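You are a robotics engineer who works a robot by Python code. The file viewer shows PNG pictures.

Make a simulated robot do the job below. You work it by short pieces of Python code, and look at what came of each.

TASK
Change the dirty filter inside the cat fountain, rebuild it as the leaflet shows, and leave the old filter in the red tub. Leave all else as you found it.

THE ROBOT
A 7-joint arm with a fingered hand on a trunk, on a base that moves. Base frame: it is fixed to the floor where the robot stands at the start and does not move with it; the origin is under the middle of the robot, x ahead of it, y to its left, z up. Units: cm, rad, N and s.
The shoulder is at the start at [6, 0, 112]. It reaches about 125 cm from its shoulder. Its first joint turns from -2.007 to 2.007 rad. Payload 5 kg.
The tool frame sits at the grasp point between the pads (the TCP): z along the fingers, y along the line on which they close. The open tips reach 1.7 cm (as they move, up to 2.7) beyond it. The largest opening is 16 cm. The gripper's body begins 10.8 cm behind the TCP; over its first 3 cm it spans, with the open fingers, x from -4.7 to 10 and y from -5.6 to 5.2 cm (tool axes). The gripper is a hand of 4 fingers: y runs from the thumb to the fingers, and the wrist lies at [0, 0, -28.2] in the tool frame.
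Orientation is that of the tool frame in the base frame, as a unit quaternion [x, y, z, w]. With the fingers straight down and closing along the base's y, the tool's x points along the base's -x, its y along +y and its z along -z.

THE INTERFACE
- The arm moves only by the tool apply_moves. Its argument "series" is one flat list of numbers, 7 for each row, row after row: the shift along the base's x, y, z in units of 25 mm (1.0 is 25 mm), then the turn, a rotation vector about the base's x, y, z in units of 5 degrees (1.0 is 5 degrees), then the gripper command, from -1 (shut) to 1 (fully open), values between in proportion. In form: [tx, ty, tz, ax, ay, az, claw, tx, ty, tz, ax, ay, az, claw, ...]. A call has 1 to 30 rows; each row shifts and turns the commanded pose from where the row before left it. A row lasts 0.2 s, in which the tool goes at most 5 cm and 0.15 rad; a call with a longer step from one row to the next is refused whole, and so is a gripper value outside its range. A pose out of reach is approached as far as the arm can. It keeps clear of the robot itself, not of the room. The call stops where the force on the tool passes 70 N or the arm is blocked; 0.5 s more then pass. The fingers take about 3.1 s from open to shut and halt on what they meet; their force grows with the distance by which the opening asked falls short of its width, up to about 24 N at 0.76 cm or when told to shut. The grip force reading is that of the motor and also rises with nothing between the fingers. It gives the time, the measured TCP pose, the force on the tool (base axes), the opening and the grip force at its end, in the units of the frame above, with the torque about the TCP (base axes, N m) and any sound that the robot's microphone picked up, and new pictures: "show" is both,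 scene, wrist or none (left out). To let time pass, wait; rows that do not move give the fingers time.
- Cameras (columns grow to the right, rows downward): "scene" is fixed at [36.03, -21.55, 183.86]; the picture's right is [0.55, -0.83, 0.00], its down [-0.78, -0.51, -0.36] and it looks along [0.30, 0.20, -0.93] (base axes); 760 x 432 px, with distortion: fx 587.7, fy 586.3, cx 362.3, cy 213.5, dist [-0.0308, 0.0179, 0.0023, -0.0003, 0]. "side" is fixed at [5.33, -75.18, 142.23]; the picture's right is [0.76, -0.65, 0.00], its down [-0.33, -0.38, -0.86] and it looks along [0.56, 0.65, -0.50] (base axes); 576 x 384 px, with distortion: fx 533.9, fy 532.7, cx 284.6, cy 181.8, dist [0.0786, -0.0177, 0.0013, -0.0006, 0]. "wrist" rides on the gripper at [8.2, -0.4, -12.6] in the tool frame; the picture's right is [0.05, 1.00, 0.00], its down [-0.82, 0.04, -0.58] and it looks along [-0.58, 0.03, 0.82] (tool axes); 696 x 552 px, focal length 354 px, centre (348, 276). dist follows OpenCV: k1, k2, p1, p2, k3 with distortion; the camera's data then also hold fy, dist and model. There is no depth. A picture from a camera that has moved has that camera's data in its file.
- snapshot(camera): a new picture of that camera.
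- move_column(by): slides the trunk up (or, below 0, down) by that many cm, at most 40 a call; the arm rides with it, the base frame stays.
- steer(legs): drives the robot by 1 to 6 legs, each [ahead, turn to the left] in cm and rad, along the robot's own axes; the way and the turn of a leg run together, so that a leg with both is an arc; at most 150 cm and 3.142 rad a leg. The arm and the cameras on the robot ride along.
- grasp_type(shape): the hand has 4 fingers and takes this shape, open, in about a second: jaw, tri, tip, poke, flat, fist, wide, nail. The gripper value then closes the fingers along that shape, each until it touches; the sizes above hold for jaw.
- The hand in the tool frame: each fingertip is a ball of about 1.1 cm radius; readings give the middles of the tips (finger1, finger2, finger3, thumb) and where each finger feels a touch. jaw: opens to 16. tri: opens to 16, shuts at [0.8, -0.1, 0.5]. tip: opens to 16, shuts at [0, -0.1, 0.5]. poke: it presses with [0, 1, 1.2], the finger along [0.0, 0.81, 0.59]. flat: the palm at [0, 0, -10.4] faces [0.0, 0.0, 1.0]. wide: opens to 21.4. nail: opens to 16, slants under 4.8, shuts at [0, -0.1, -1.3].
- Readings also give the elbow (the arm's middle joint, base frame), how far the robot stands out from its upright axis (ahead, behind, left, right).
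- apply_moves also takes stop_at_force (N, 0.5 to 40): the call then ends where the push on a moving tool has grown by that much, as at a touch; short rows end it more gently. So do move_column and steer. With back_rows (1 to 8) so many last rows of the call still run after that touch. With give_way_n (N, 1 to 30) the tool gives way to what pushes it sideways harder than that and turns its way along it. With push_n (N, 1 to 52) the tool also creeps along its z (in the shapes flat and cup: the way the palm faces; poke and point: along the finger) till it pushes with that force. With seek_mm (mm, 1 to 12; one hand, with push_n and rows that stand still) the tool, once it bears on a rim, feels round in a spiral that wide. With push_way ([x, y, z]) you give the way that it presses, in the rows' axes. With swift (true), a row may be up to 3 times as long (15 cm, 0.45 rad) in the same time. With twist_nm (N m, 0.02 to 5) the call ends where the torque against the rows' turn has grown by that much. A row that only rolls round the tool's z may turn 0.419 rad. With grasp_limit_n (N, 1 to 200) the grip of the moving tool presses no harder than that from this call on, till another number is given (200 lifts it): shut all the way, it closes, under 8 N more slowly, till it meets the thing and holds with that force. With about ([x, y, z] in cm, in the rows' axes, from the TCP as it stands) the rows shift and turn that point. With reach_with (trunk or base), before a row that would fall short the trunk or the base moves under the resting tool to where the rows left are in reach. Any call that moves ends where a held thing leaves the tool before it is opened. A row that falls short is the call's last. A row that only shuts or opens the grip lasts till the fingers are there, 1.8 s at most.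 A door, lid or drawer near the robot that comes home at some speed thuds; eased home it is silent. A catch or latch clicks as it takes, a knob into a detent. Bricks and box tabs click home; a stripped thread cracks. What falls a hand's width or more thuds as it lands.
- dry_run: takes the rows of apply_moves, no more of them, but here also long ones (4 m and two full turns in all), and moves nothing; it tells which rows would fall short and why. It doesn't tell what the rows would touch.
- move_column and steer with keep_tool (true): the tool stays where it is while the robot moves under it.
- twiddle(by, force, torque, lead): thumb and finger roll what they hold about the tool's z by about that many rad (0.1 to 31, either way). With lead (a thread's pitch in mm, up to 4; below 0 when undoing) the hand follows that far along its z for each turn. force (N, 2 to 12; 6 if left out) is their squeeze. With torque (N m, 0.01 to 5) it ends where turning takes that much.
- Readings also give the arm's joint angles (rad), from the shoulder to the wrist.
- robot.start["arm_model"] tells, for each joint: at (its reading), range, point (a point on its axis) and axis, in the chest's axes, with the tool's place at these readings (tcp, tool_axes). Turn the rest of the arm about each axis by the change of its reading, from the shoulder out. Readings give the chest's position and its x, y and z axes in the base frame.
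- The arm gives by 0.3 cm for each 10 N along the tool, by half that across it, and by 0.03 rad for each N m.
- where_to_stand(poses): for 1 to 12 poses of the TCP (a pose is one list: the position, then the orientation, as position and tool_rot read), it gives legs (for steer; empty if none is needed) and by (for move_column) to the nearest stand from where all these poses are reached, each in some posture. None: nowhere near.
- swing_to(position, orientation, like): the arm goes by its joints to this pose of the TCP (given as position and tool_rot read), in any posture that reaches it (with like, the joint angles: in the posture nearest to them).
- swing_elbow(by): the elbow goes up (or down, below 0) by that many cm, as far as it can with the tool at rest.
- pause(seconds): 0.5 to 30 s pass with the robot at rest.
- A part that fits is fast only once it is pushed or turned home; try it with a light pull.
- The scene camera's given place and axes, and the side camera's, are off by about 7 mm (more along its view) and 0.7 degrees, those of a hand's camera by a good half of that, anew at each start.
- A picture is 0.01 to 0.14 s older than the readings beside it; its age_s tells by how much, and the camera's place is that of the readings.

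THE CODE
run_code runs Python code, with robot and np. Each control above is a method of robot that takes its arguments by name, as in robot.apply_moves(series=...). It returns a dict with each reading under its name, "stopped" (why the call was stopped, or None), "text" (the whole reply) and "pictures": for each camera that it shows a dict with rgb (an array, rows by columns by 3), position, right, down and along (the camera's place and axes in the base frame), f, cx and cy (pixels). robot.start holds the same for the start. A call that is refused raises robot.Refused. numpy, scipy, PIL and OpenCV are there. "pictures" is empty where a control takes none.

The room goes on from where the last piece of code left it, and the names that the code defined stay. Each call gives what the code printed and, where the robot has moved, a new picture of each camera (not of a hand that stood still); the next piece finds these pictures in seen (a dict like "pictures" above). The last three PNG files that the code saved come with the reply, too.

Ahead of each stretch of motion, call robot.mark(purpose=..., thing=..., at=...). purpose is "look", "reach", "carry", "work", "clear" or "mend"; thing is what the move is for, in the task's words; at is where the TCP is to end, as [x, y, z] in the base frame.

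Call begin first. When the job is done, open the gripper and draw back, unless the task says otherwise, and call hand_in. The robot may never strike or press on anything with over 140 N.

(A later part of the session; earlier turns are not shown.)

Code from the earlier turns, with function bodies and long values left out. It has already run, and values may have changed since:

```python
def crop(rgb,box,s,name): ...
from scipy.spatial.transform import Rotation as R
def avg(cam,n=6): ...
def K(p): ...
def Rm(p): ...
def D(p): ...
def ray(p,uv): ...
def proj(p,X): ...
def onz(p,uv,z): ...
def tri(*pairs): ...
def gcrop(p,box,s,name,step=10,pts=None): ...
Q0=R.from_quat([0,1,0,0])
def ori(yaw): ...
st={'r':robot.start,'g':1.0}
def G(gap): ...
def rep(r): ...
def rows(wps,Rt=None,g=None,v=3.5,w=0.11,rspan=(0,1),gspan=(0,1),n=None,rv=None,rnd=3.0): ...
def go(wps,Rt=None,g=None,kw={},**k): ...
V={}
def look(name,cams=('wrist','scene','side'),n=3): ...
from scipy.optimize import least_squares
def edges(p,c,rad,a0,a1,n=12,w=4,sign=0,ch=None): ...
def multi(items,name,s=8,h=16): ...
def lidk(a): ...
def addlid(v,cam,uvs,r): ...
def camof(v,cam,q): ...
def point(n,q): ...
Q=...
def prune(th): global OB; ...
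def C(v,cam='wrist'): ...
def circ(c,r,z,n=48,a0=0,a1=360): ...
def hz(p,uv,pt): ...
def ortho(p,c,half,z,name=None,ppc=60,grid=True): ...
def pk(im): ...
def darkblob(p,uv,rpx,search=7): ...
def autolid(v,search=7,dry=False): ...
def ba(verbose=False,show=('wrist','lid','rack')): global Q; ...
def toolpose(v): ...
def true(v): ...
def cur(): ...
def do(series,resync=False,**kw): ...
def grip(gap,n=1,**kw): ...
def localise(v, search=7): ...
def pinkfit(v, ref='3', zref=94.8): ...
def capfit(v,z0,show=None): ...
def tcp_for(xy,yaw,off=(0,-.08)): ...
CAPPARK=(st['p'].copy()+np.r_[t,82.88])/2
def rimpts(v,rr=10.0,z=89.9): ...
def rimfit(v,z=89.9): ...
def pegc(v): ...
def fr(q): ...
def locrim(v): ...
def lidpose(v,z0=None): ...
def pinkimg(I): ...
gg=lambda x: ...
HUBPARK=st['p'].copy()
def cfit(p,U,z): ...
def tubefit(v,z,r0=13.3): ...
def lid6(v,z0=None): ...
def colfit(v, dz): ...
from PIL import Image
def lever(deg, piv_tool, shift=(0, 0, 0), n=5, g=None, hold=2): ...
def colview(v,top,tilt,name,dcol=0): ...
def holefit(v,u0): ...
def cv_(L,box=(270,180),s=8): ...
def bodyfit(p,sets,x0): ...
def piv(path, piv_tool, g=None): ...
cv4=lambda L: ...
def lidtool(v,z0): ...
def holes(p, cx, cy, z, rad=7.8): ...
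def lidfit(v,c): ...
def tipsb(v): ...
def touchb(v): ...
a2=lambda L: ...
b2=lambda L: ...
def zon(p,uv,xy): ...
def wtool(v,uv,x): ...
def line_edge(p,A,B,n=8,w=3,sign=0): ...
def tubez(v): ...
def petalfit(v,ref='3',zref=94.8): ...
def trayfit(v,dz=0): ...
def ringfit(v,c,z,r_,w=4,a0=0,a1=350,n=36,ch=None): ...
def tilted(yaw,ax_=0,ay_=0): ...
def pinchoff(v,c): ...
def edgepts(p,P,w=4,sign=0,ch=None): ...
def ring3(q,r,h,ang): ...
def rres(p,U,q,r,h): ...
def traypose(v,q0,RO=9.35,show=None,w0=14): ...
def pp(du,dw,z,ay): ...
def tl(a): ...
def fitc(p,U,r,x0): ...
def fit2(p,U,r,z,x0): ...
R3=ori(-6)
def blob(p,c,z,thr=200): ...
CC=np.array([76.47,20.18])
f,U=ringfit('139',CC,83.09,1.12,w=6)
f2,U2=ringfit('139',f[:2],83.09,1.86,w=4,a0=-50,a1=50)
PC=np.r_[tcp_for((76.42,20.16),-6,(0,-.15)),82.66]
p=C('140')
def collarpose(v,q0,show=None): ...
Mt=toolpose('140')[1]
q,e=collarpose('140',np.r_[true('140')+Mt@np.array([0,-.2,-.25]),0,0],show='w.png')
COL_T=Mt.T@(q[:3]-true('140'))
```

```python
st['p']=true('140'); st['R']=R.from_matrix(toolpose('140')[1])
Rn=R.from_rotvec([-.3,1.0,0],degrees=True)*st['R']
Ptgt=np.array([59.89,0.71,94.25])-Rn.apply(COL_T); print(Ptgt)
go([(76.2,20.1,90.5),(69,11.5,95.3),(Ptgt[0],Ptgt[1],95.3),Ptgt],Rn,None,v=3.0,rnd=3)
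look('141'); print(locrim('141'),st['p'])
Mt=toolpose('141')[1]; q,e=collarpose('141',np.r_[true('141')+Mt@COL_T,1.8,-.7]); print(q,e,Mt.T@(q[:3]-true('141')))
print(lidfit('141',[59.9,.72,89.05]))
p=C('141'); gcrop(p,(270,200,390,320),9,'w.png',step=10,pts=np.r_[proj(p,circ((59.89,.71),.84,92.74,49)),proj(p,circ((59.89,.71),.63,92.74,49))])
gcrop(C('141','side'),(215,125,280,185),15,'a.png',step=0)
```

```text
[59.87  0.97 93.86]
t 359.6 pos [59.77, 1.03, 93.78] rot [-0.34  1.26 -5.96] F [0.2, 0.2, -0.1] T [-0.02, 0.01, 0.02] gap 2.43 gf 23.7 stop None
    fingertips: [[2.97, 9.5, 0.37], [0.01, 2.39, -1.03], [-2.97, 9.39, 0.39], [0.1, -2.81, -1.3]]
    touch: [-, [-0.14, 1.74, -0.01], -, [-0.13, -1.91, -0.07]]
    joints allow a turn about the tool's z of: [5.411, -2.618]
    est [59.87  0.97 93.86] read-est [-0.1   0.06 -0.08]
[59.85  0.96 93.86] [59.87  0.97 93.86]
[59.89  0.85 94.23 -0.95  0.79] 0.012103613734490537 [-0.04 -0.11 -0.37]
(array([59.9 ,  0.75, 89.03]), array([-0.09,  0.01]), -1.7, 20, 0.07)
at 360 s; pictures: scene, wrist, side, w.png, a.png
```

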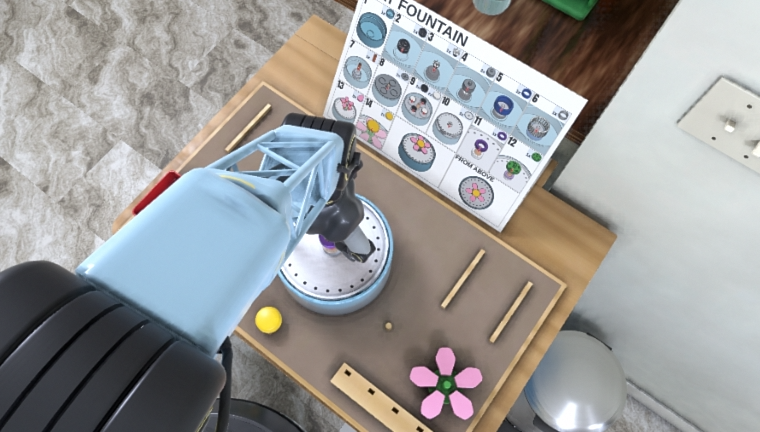

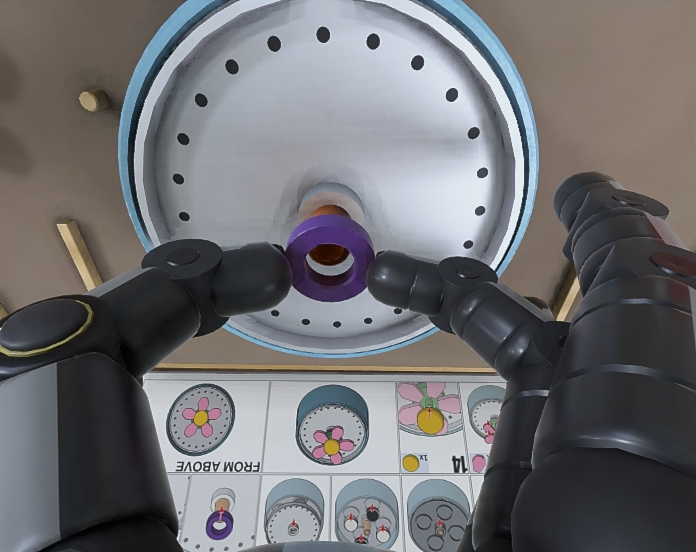

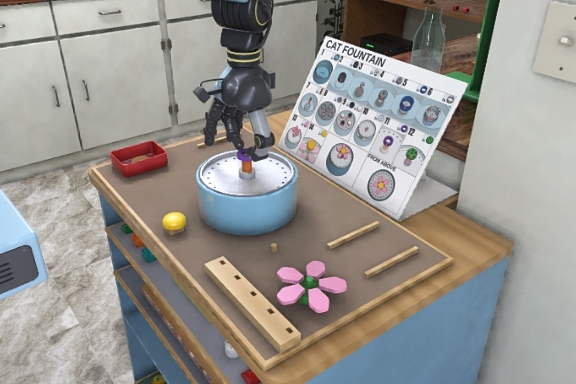

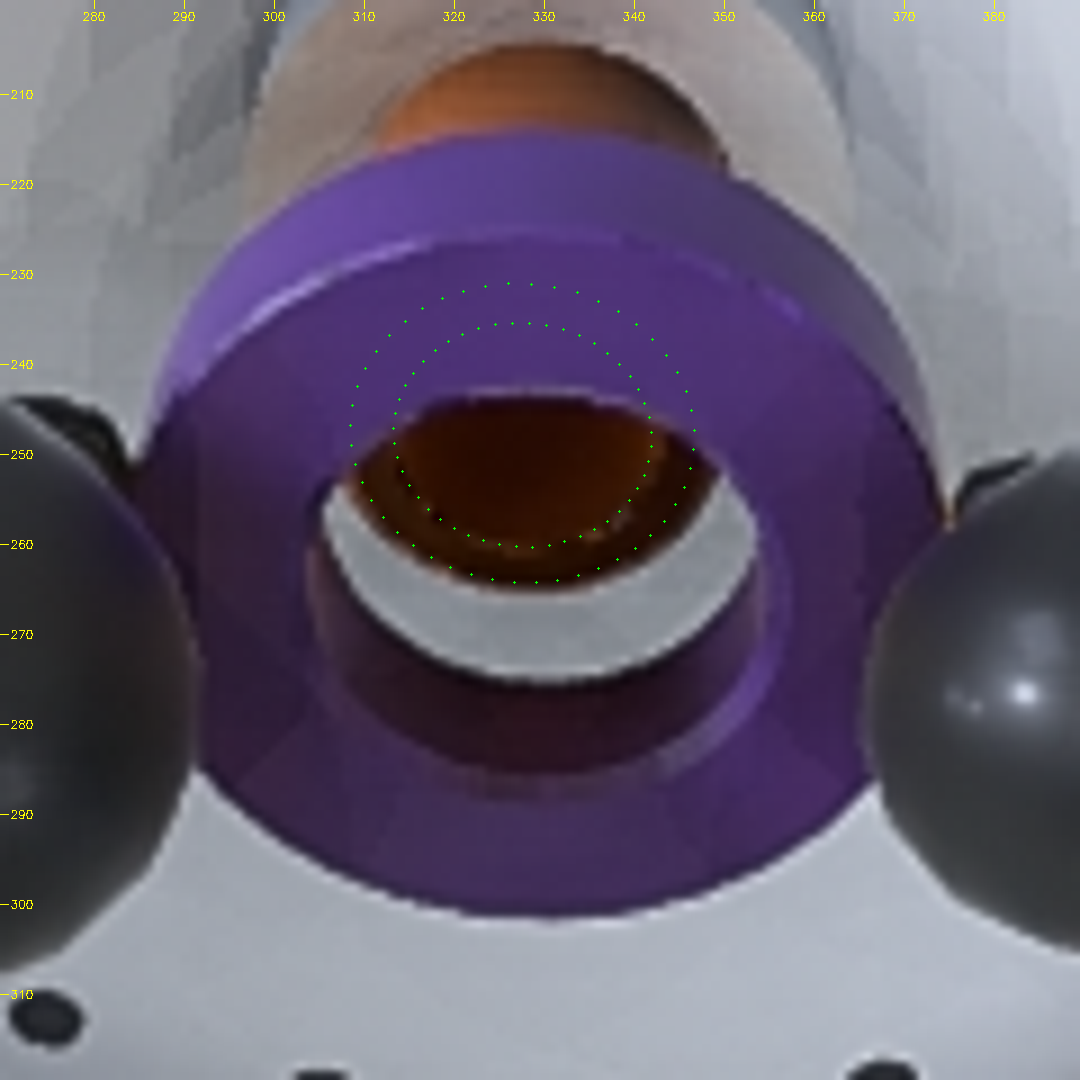

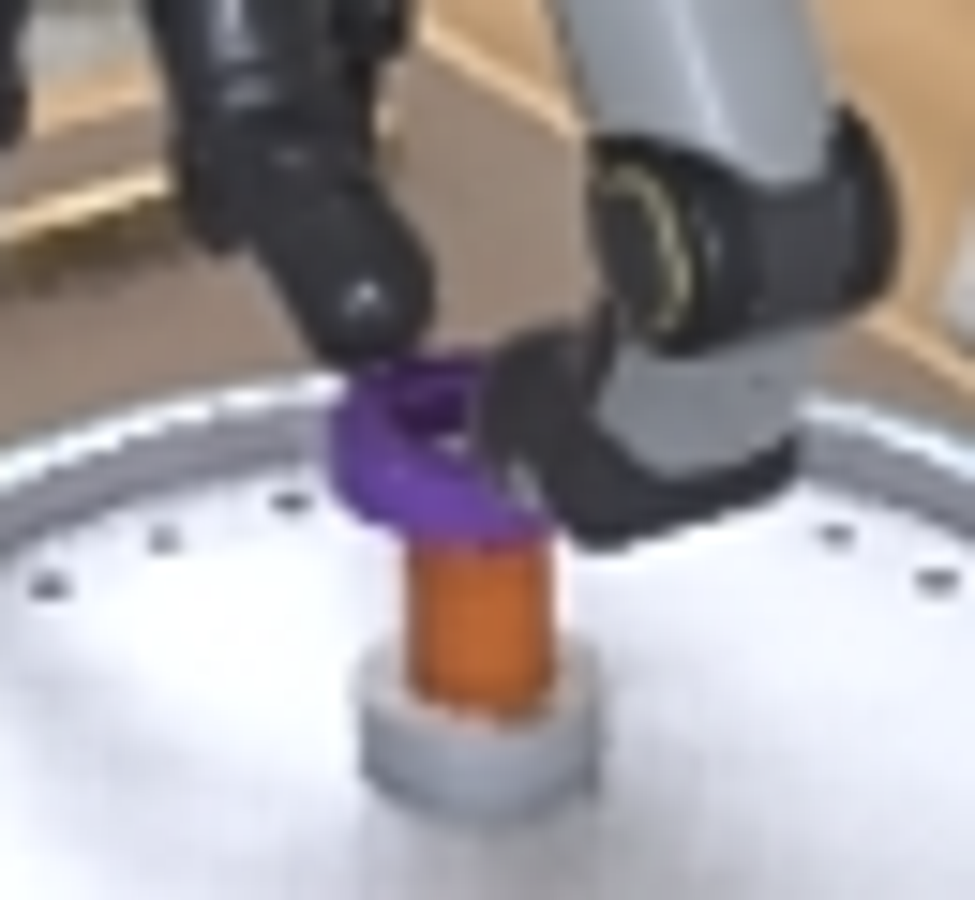

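```python
st['p']=true('141'); st['R']=R.from_matrix(toolpose('141')[1]); COL_T=toolpose('141')[1].T@(q[:3]-true('141'))
R0=st['R']; zs=[94.0,93.75,93.5,93.25,92.95,92.6,92.25,91.95,91.7,91.5,91.35,91.2,91.05,90.9]
cm=COL_T+np.array([0,0,.47])
path=[(np.array([59.89,.74,z-.47]),R.from_rotvec([np.interp(z,[91.6,92.6,94.0],[3.3,1.5,.7]),-.4,0],degrees=True)*R0) for z in zs]
do(piv(path,cm),stop_at_force=3.0)
look('142'); print(locrim('142'),st['p']); print(tipsb('142'),touchb('142'))
Mt=toolpose('142')[1]; print(true('142')+Mt@COL_T)
p=C('142'); gcrop(p,(270,200,390,320),9,'w.png',step=10)
gcrop(C('142','side'),(215,135,280,195),15,'a.png',step=0)
```

```text
t 360.9 pos [60.03, 0.94, 93.35] rot [ 0.46  0.8  -5.84] F [-0.4, 0.1, 0.6] T [-0.02, 0.0, -0.02] gap 2.43 gf 23.3 stop stopped in row 4: the force on the tool changed by as much as was asked; the commanded pose now lies on the row's line, as far along as the tool got
    fingertips: [[2.97, 9.5, 0.37], [0.01, 2.39, -1.03], [-2.97, 9.39, 0.39], [0.1, -2.81, -1.3]]
    touch: [-, [-0.16, 1.77, -0.01], -, [-0.05, -1.94, -0.14]]
    joints allow a turn about the tool's z of: [5.411, -2.618]
    stopped in row 4: the force on the tool changed by as much as was asked; the commanded pose now lies on the row's line, as far along as the tool got
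    est [60.03  0.94 93.35] read-est [0. 0. 0.]
[60.    0.83 93.27] [60.03  0.94 93.35]
[[58.02 10.59 93.02]
 [60.25  3.2  94.32]
 [63.92  9.87 92.92]
 [59.63 -1.96 94.55]] [None, array([60.34,  2.58, 93.3 ]), None, array([59.85, -1.1 , 93.4 ])]
[60.03  0.71 93.65]
at 361 s; pictures: scene, wrist, side, w.png, a.png
```

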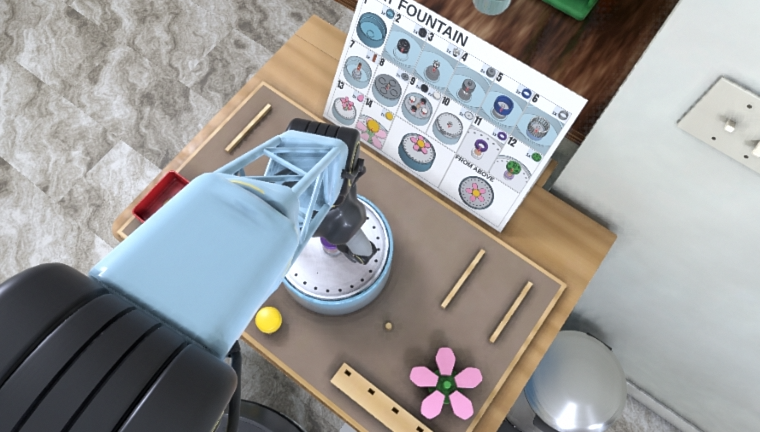

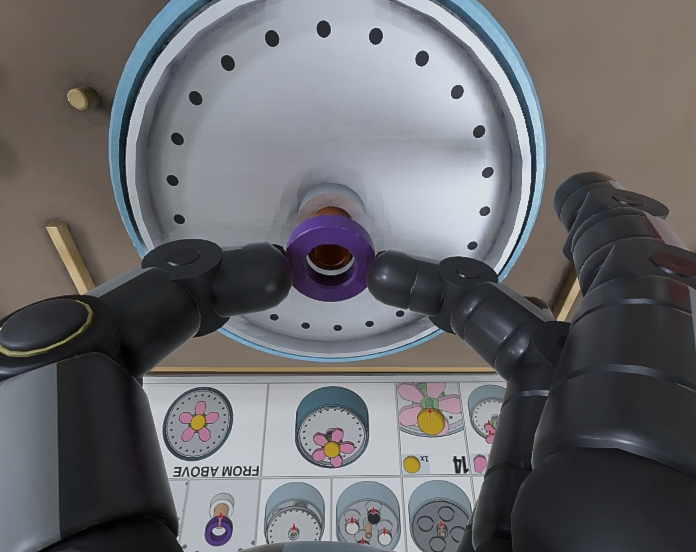

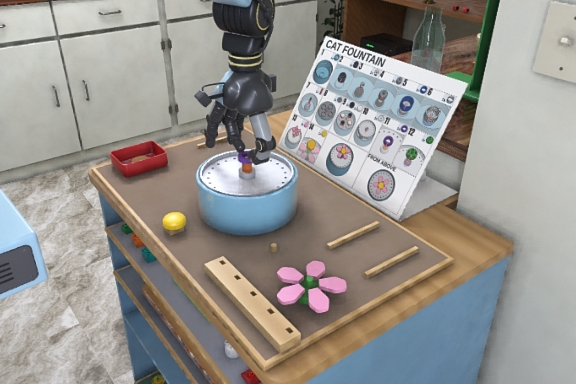

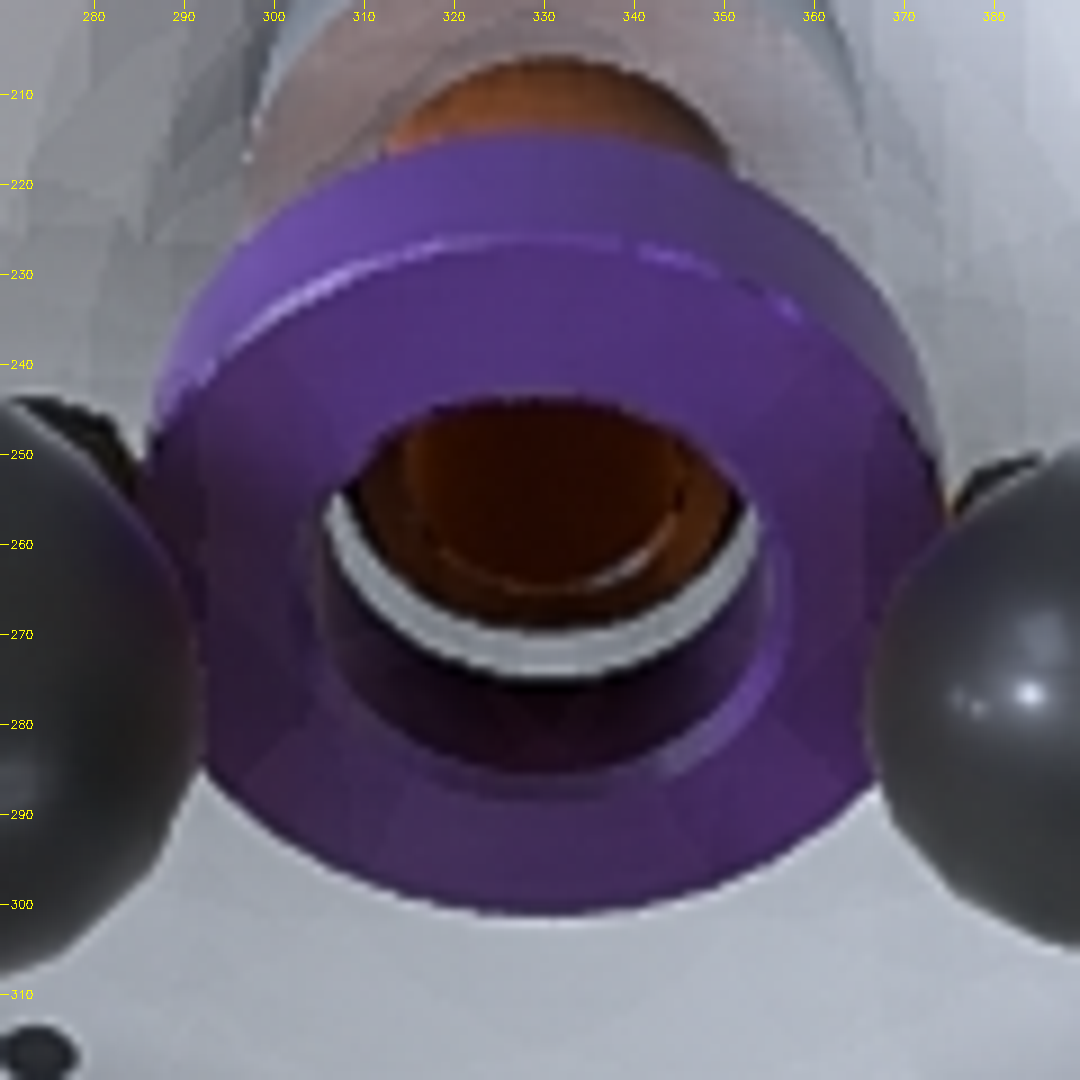

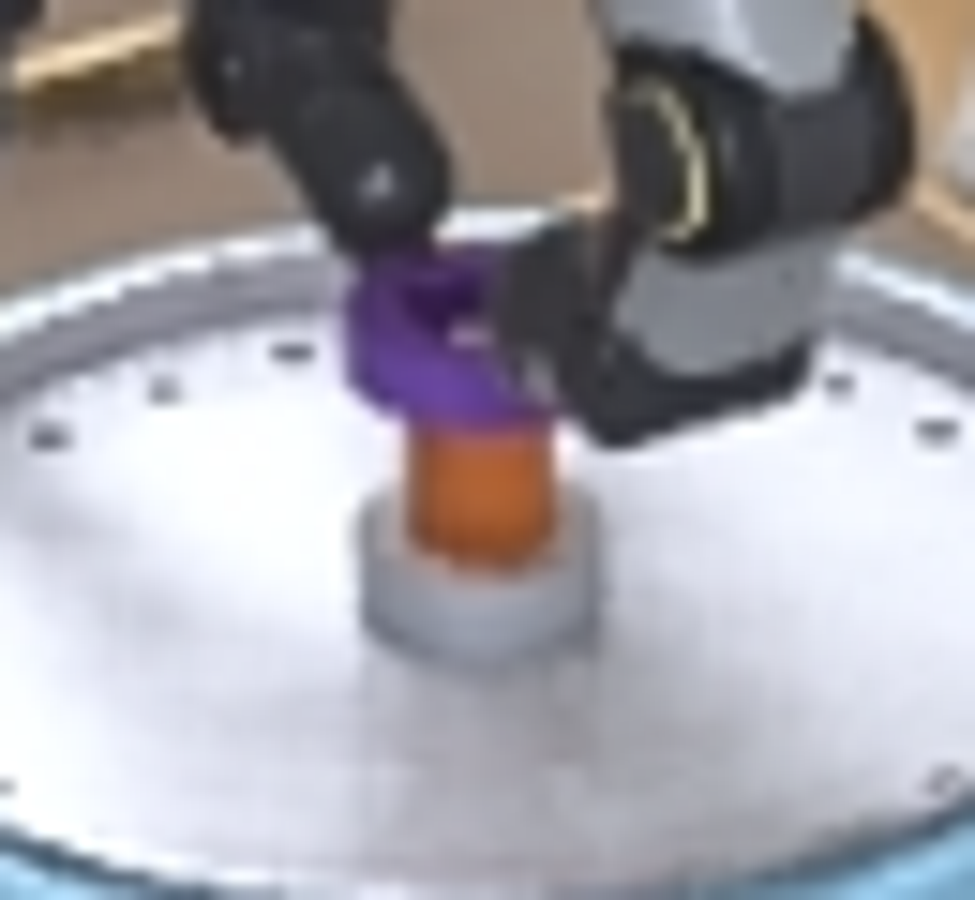

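```python
st['p']=true('142'); st['R']=R.from_matrix(toolpose('142')[1])
R0=st['R']; zs=[93.68,93.5,93.25,92.95,92.6,92.25,91.95,91.7,91.5,91.35,91.2,91.05,90.9]
path=[(np.array([59.89,.72,z-.47]),R.from_rotvec([np.interp(z,[91.6,92.6,93.6],[2.6,.8,0]),0,0],degrees=True)*R0) for z in zs]
do(piv(path,cm),stop_at_force=3.0)
look('143'); print(locrim('143'),st['p']); print(tipsb('143'),touchb('143'))
Mt=toolpose('143')[1]; print(true('143')+Mt@COL_T)
p=C('143'); gcrop(p,(270,200,390,320),9,'w.png',step=10)
gcrop(C('143','side'),(215,135,280,195),15,'a.png',step=0)
```

```text
t 363.8 pos [59.93, 0.83, 90.93] rot [ 2.87  1.26 -5.85] F [0.5, -1.2, -1.1] T [-0.09, -0.05, 0.0] gap 2.41 gf 23.5 stop stopped in row 12: the force on the tool changed by as much as was asked; the commanded pose now lies on the row's line, as far along as the tool got
    fingertips: [[2.97, 9.5, 0.37], [0.01, 2.39, -1.03], [-2.97, 9.39, 0.39], [0.03, -2.71, -1.48]]
    touch: [-, [-0.13, 1.77, -0.01], -, [-0.06, -1.89, -0.17]]
    joints allow a turn about the tool's z of: [5.411, -2.443]
    heard: snap
    stopped in row 12: the force on the tool changed by as much as was asked; the commanded pose now lies on the row's line, as far along as the tool got
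    est [59.93  0.83 90.93] read-est [0. 0. 0.]
[59.82  0.81 91.03] [59.93  0.83 90.93]
[[57.83 10.57 91.2 ]
 [60.07  3.13 92.18]
 [63.73  9.86 91.04]
 [59.54 -1.95 92.38]] [None, array([60.13,  2.56, 91.13]), None, array([59.69, -1.08, 91.11])]
[59.85  0.68 91.4 ]
at 364 s; pictures: scene, wrist, side, w.png, a.png
```

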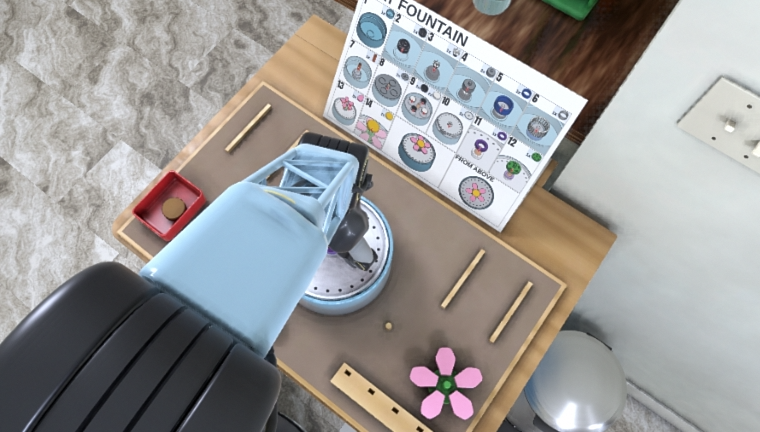

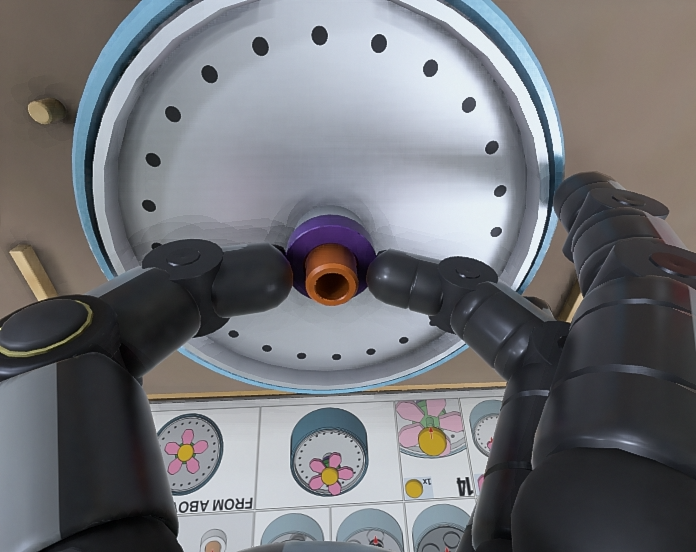

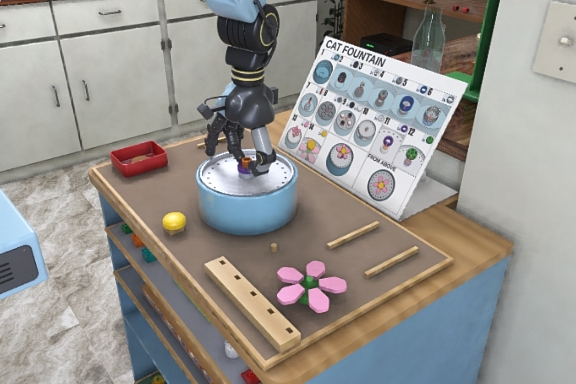

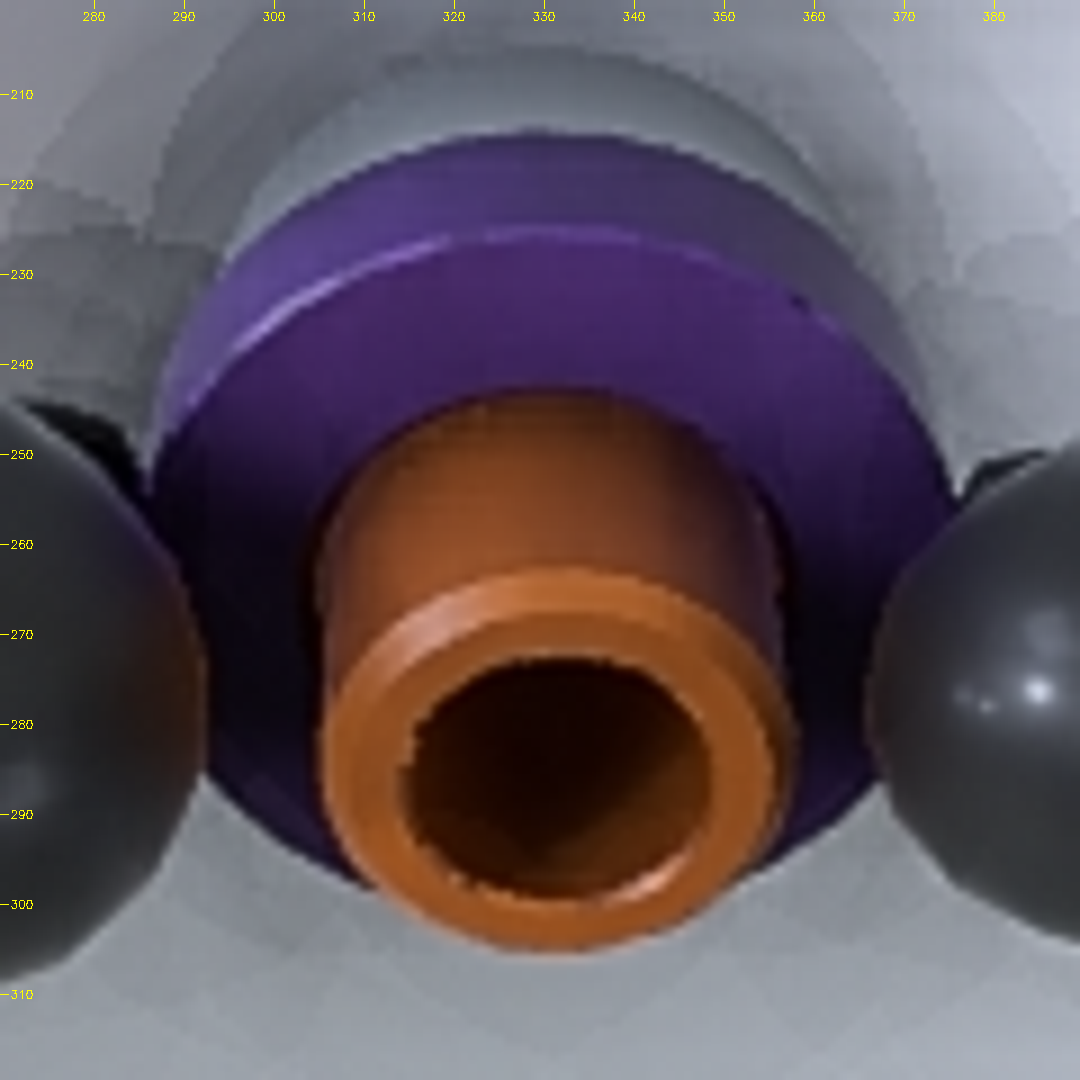

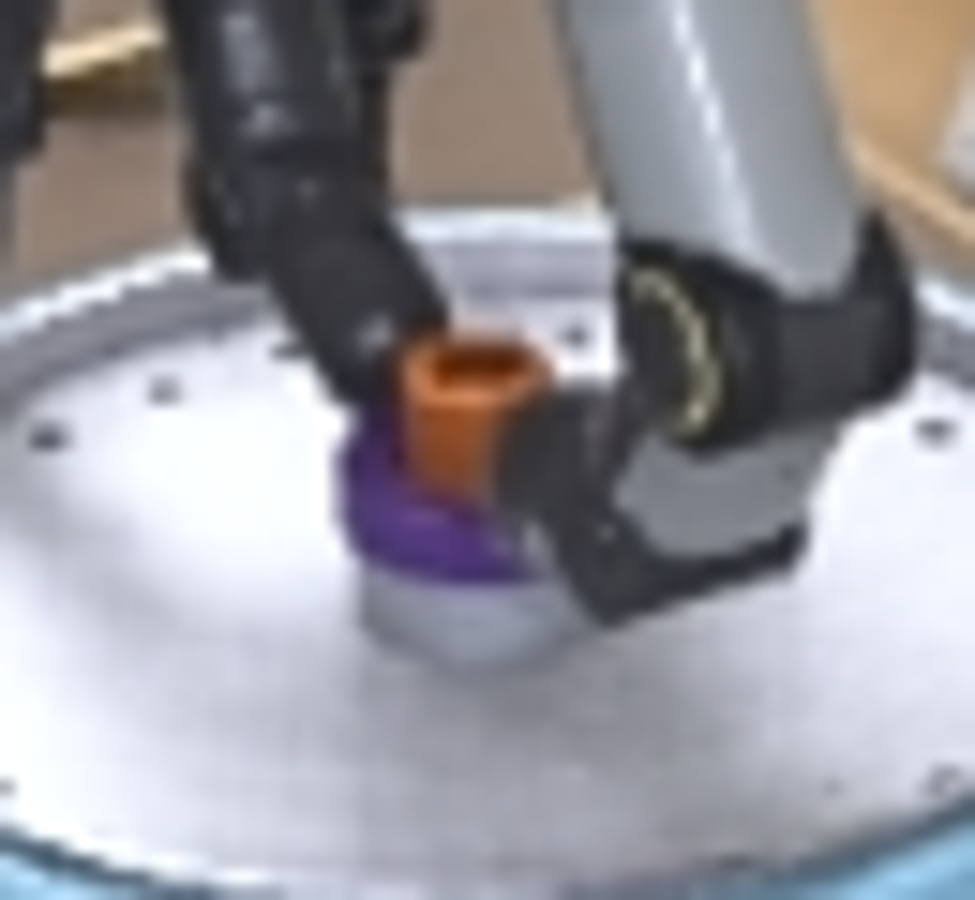

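```python
print(HUBPARK,CAPPARK)
for v in ('17','18','20','24','26','31','32','11','12','13','14','15'):
    r=V[v]['r']; print(v,r['t'],np.round(true(v),2) if 'v'+v in Q else r['position'],(R.from_quat(r['tool_rot'])*Q0.inv()).as_rotvec(degrees=True),r['finger_gap'],r['grasp_force'],r['wrist_force'],r.get('touch'))
ims=[]
for v in ('17','31','32'):
    gcrop(C(v),(180,120,480,400),2,'a.png',step=0); ims.append(np.array(Image.open('a.png')))
Image.fromarray(np.hstack(ims)).save('a.png')
```

```text
[ 51.64 -26.86  84.13] [44.22  3.95 82.88]
17 38.6 [60.01  0.92 94.75] [  0.12   0.12 -20.15] 1.72 0.0 [1.2, -0.3, -0.2] None
18 40.3 [59.96  0.67 94.75] [  0.35   0.12 -20.04] 0.64 7.3 [0.2, 0.8, 0.5] [None, [-0.02, 0.54, -0.87], None, [0.07, -0.72, -0.98]]
20 43.9 [59.93  0.76 94.91] [  0.23   0.23 -20.04] 0.37 23.5 [0.2, -0.1, -1.2] [None, [-0.01, 0.53, -0.63], None, [0.06, -0.69, -0.69]]
24 55.0 [60.06  0.87 94.93] [  0.    0.  -15.4] 0.27 23.5 [-0.5, 0.4, 12.3] [None, [0.08, 0.39, -0.23], None, [-0.01, -0.83, -0.24]]
26 58.4 [59.99  0.87 95.12] [  0.11   0.11 -15.51] 0.23 24.1 [0.6, 0.3, -1.2] [None, [0.0, 0.42, -0.22], None, [0.02, -0.73, -0.42]]
31 67.3 [60.01  0.92 98.11] [  0.11   0.   -15.51] 0.11 24.4 [-0.1, 0.6, -1.3] [None, [0.03, 0.37, -0.21], None, [-0.01, -0.81, -0.28]]
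32 72.7 [51.64, -26.86, 84.13] [  0.     0.11 -15.51] 0.15 24.0 [-0.5, 0.3, 0.1] [None, [0.08, 0.41, -0.13], None, [-0.02, -0.79, -0.33]]
11 24.4 [59.92  0.76 95.21] [-0.11  0.    0.  ] 3.57 24.1 [-0.9, -0.4, -1.1] [None, [0.04, 2.22, -1.0], None, [0.11, -2.29, -0.94]]
12 25.6 [59.9   0.77 95.53] [0. 0. 0.] 3.35 24.1 [-0.2, 0.1, 0.9] [None, [-0.27, 2.09, -0.28], None, [0.24, -2.09, -0.14]]
13 27.3 [59.79  0.85 98.12] [0. 0. 0.] 3.34 24.0 [-0.4, 0.4, 0.0] [None, [-0.29, 2.22, -0.26], None, [0.21, -2.16, -0.22]]
14 30.3 [44.17, 4.13, 84.5] [  0.23   0.12 -20.04] 3.34 24.2 [-0.6, -0.1, -0.7] [None, [-0.27, 2.1, -0.31], None, [0.23, -2.15, -0.18]]
15 32.0 [44.31, 3.99, 82.88] [  0.23   0.23 -20.04] 3.33 8.6 [-0.5, -0.3, 1.1] [None, [-0.21, 2.22, -0.4], None, [0.19, -2.11, -0.29]]
at 364 s; pictures: a.png
```

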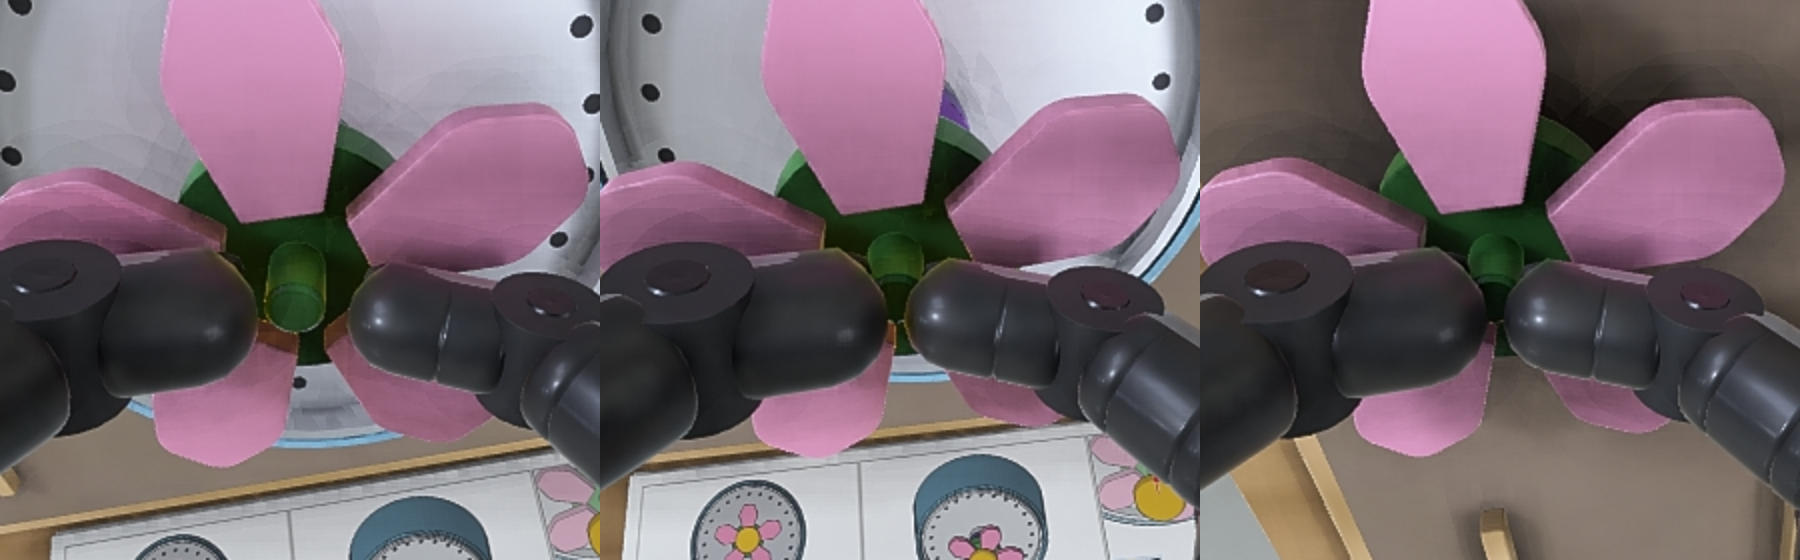

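```python
robot.mark(purpose='clear',thing='purple collar',at=[59.9,0.8,94.5])
do([0,0,0,0,0,0,G(3.6)])
look('144',cams=('wrist',),n=2); print(locrim('144')); p=C('144')
f,U=ringfit('144',(59.9,.72),91.3,1.86,w=3,a0=130,a1=220); print('collar near edge at 91.3',f,fit2(p,U,1.86,91.3,[59.9,.7]),tubefit('144',92.7))
st['p']=true('144'); st['R']=R.from_matrix(toolpose('144')[1]); R4=ori(-15.5); PH=np.array([51.64,-26.86,85.9])
robot.mark(purpose='reach',thing='flower hub',at=[51.64,-26.86,84.1])
go([(59.85,.75,95.0),(54,-19,93.5),(PH[0],PH[1],90),PH],R4,G(1.8),v=3.6,rnd=2.5,gspan=(.3,.8),rspan=(.15,.8))
look('145'); Q['v145']=np.zeros(6); print(true('145'),st['p'])
if 'v32' not in Q: Q['v32']=np.zeros(6)
print(true('32'))
a=ortho(C('145'),(51.55,-27.0),4,84.0,None,90); b=ortho(C('32'),(51.55,-27.0),4,84.0,None,90)
Image.fromarray(np.hstack([a,b])).save('a.png')
gcrop(C('145'),(250,160,410,320),6,'b.png',step=10)
```

```text
t 365.3 pos [59.93, 0.88, 90.97] rot [ 3.1   1.26 -5.73] F [0.5, 0.2, 0.1] T [0.0, -0.01, -0.02] gap 3.6 gf 0.1 stop None
    mean force: [-0.14, -0.53, -0.3]
    fingertips: [[2.95, 12.29, -1.29], [0.01, 2.93, -1.06], [-2.93, 12.19, -1.36], [0.05, -3.12, -1.43]]
    joints allow a turn about the tool's z of: [5.411, -2.443]
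    est [59.93  0.83 90.93] read-est [0.   0.05 0.04]
[59.82  0.87 91.07]
collar near edge at 91.3 [59.96  0.77  1.9 ] (array([59.92,  0.77]), np.float64(0.017684289895445127)) (array([59.87,  0.72, 92.75]), array([59.91,  0.71,  0.64]))
t 368.6 pos [51.76, -26.87, 85.79] rot [  0.11  -0.11 -15.29] F [0.7, 0.4, 0.2] T [0.01, 0.02, 0.0] gap 1.79 gf 0.0 stop None
    fingertips: [[2.96, 11.81, -0.85], [0.0, 1.96, -1.19], [-2.98, 12.42, -1.48], [0.01, -2.18, -1.44]]
    joints allow a turn about the tool's z of: [5.934, -2.269]
    est [ 51.64 -26.86  85.9 ] read-est [ 0.12 -0.01 -0.11]
[ 51.69 -26.8   85.82] [ 51.64 -26.86  85.9 ]
[ 51.58 -26.93  84.12]
at 369 s; pictures: scene, wrist, side, a.png, b.png
```

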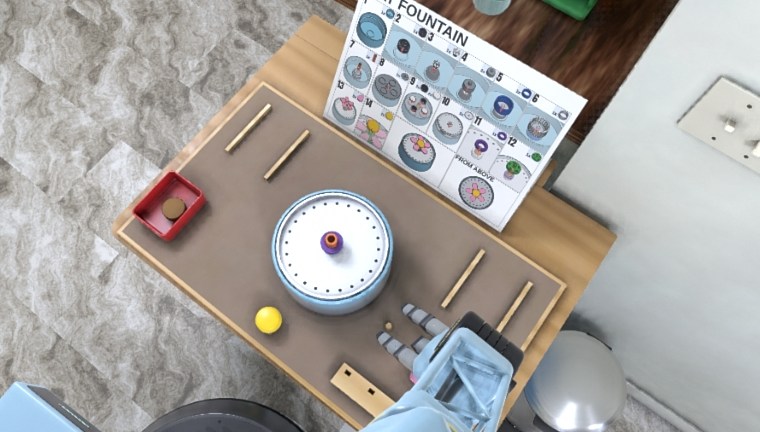

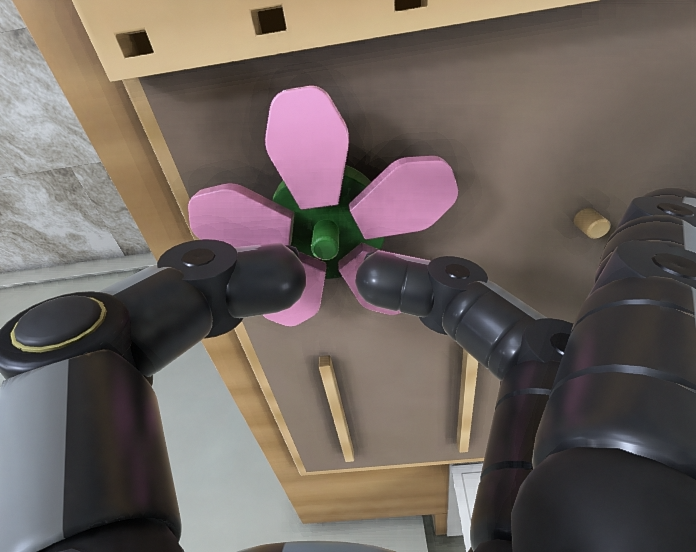

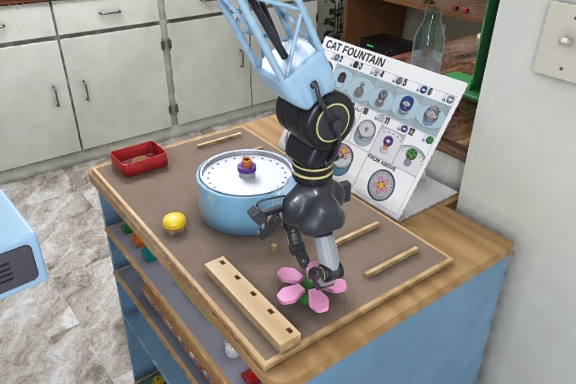

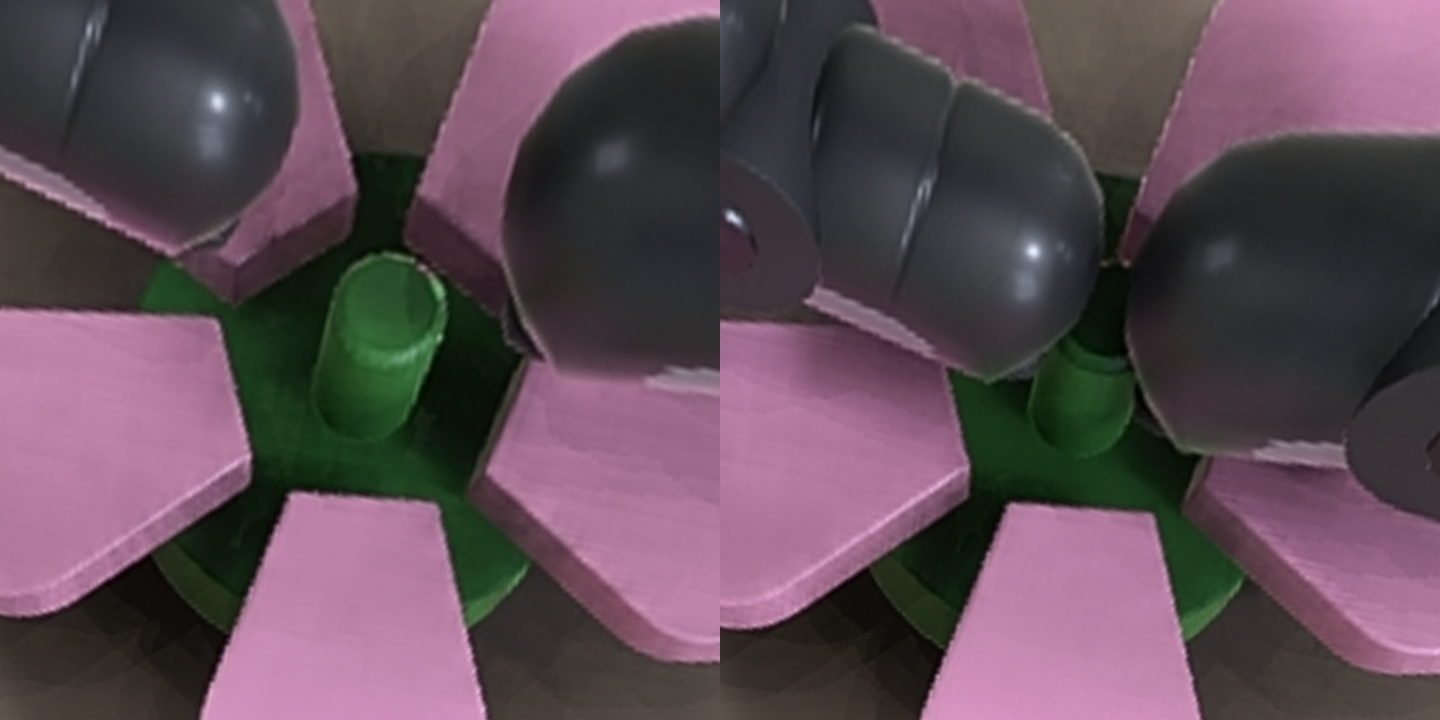

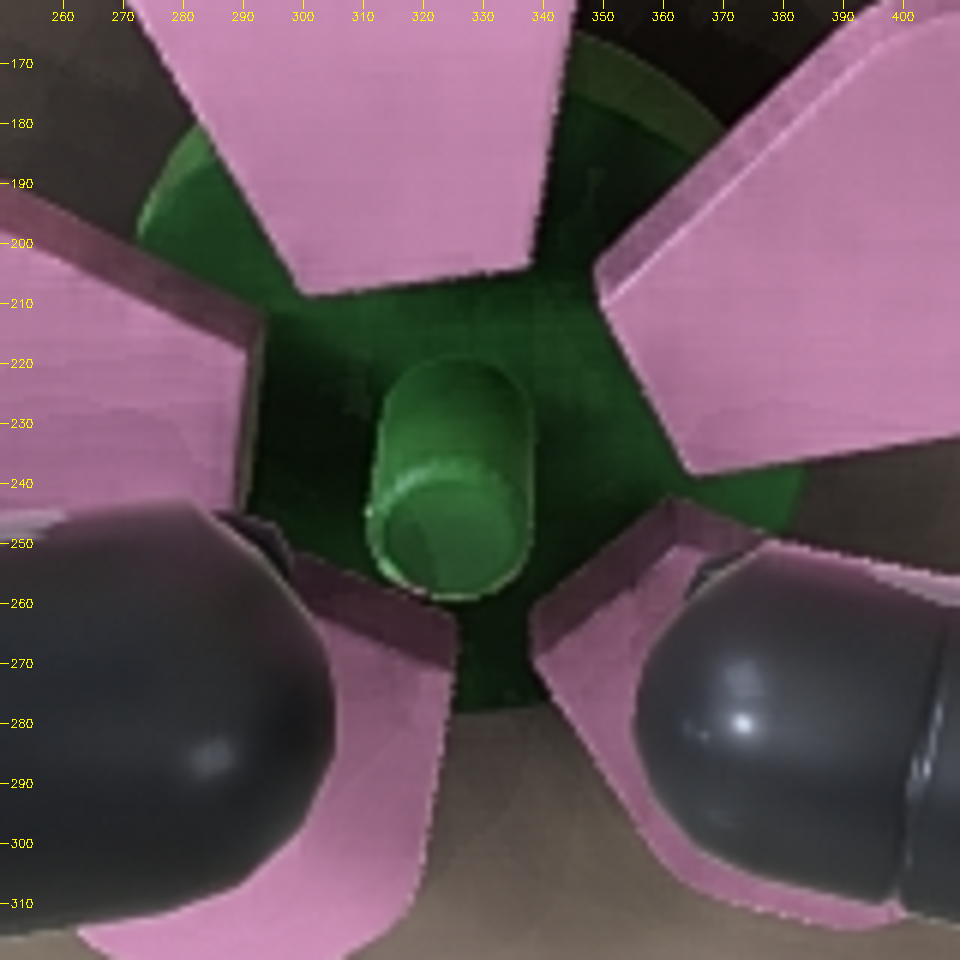

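```python
st['p']=true('145')
go([(51.68,-27.04,84.03)],None,G(1.7),n=5,kw=dict(stop_at_force=3))
look('146',cams=('wrist',),n=1); Q['v146']=np.zeros(6); print(true('146'))
a=ortho(C('146'),(51.55,-27.0),4,84.0,None,90); b=ortho(C('32'),(51.55,-27.0),4,84.0,None,90)
Image.fromarray(np.hstack([a,b])).save('a.png')
do([0,0,0,0,0,0,-1, 0,0,.3/2.5,0,0,0,-1,0,0,.6/2.5,0,0,0,-1,0,0,.5/2.5,0,0,0,-1])
robot.mark(purpose='carry',thing='flower hub',at=[59.95,0.9,94.9])
look('147'); Q['v147']=np.zeros(6); print(true('147'),st['p'])
ims=[]
for v in ('147','32'):
    gcrop(C(v),(160,50,500,400),2.2,'b.png',step=0); ims.append(np.array(Image.open('b.png')))
Image.fromarray(np.hstack(ims)).save('b.png')
gcrop(C('147','side'),(265,245,365,325),10,'c.png',step=0)
```

```text
t 369.9 pos [51.68, -27.24, 84.1] rot [  0.23  -0.11 -15.29] F [-0.1, -0.3, 0.1] T [-0.01, 0.01, -0.03] gap 1.69 gf 0.0 stop None
    fingertips: [[3.04, 12.49, -1.51], [0.04, 1.94, -1.21], [-2.98, 12.42, -1.48], [-0.04, -2.07, -1.42]]
    joints allow a turn about the tool's z of: [5.934, -2.269]
    est [ 51.68 -27.04  84.03] read-est [ 0.   -0.2   0.07]
[ 51.58 -27.19  84.08]
t 371.6 pos [51.72, -27.0, 85.44] rot [  0.11  -0.11 -15.29] F [0.2, 0.6, -0.5] T [-0.02, -0.01, -0.01] gap 0.38 gf 10.4 stop None
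    fingertips: [[3.0, 11.39, -0.67], [0.04, 1.09, -1.16], [-2.98, 11.44, -0.53], [-0.01, -1.58, -1.42]]
    touch: [-, [0.08, 0.37, -0.34], -, [0.09, -0.77, -0.19]]
    joints allow a turn about the tool's z of: [5.934, -2.269]
    est [ 51.68 -27.04  85.43] read-est [0.04 0.04 0.01]
[ 51.64 -27.09  85.43] [ 51.68 -27.04  85.43]
at 372 s; pictures: scene, wrist, side, a.png, b.png, c.png
```

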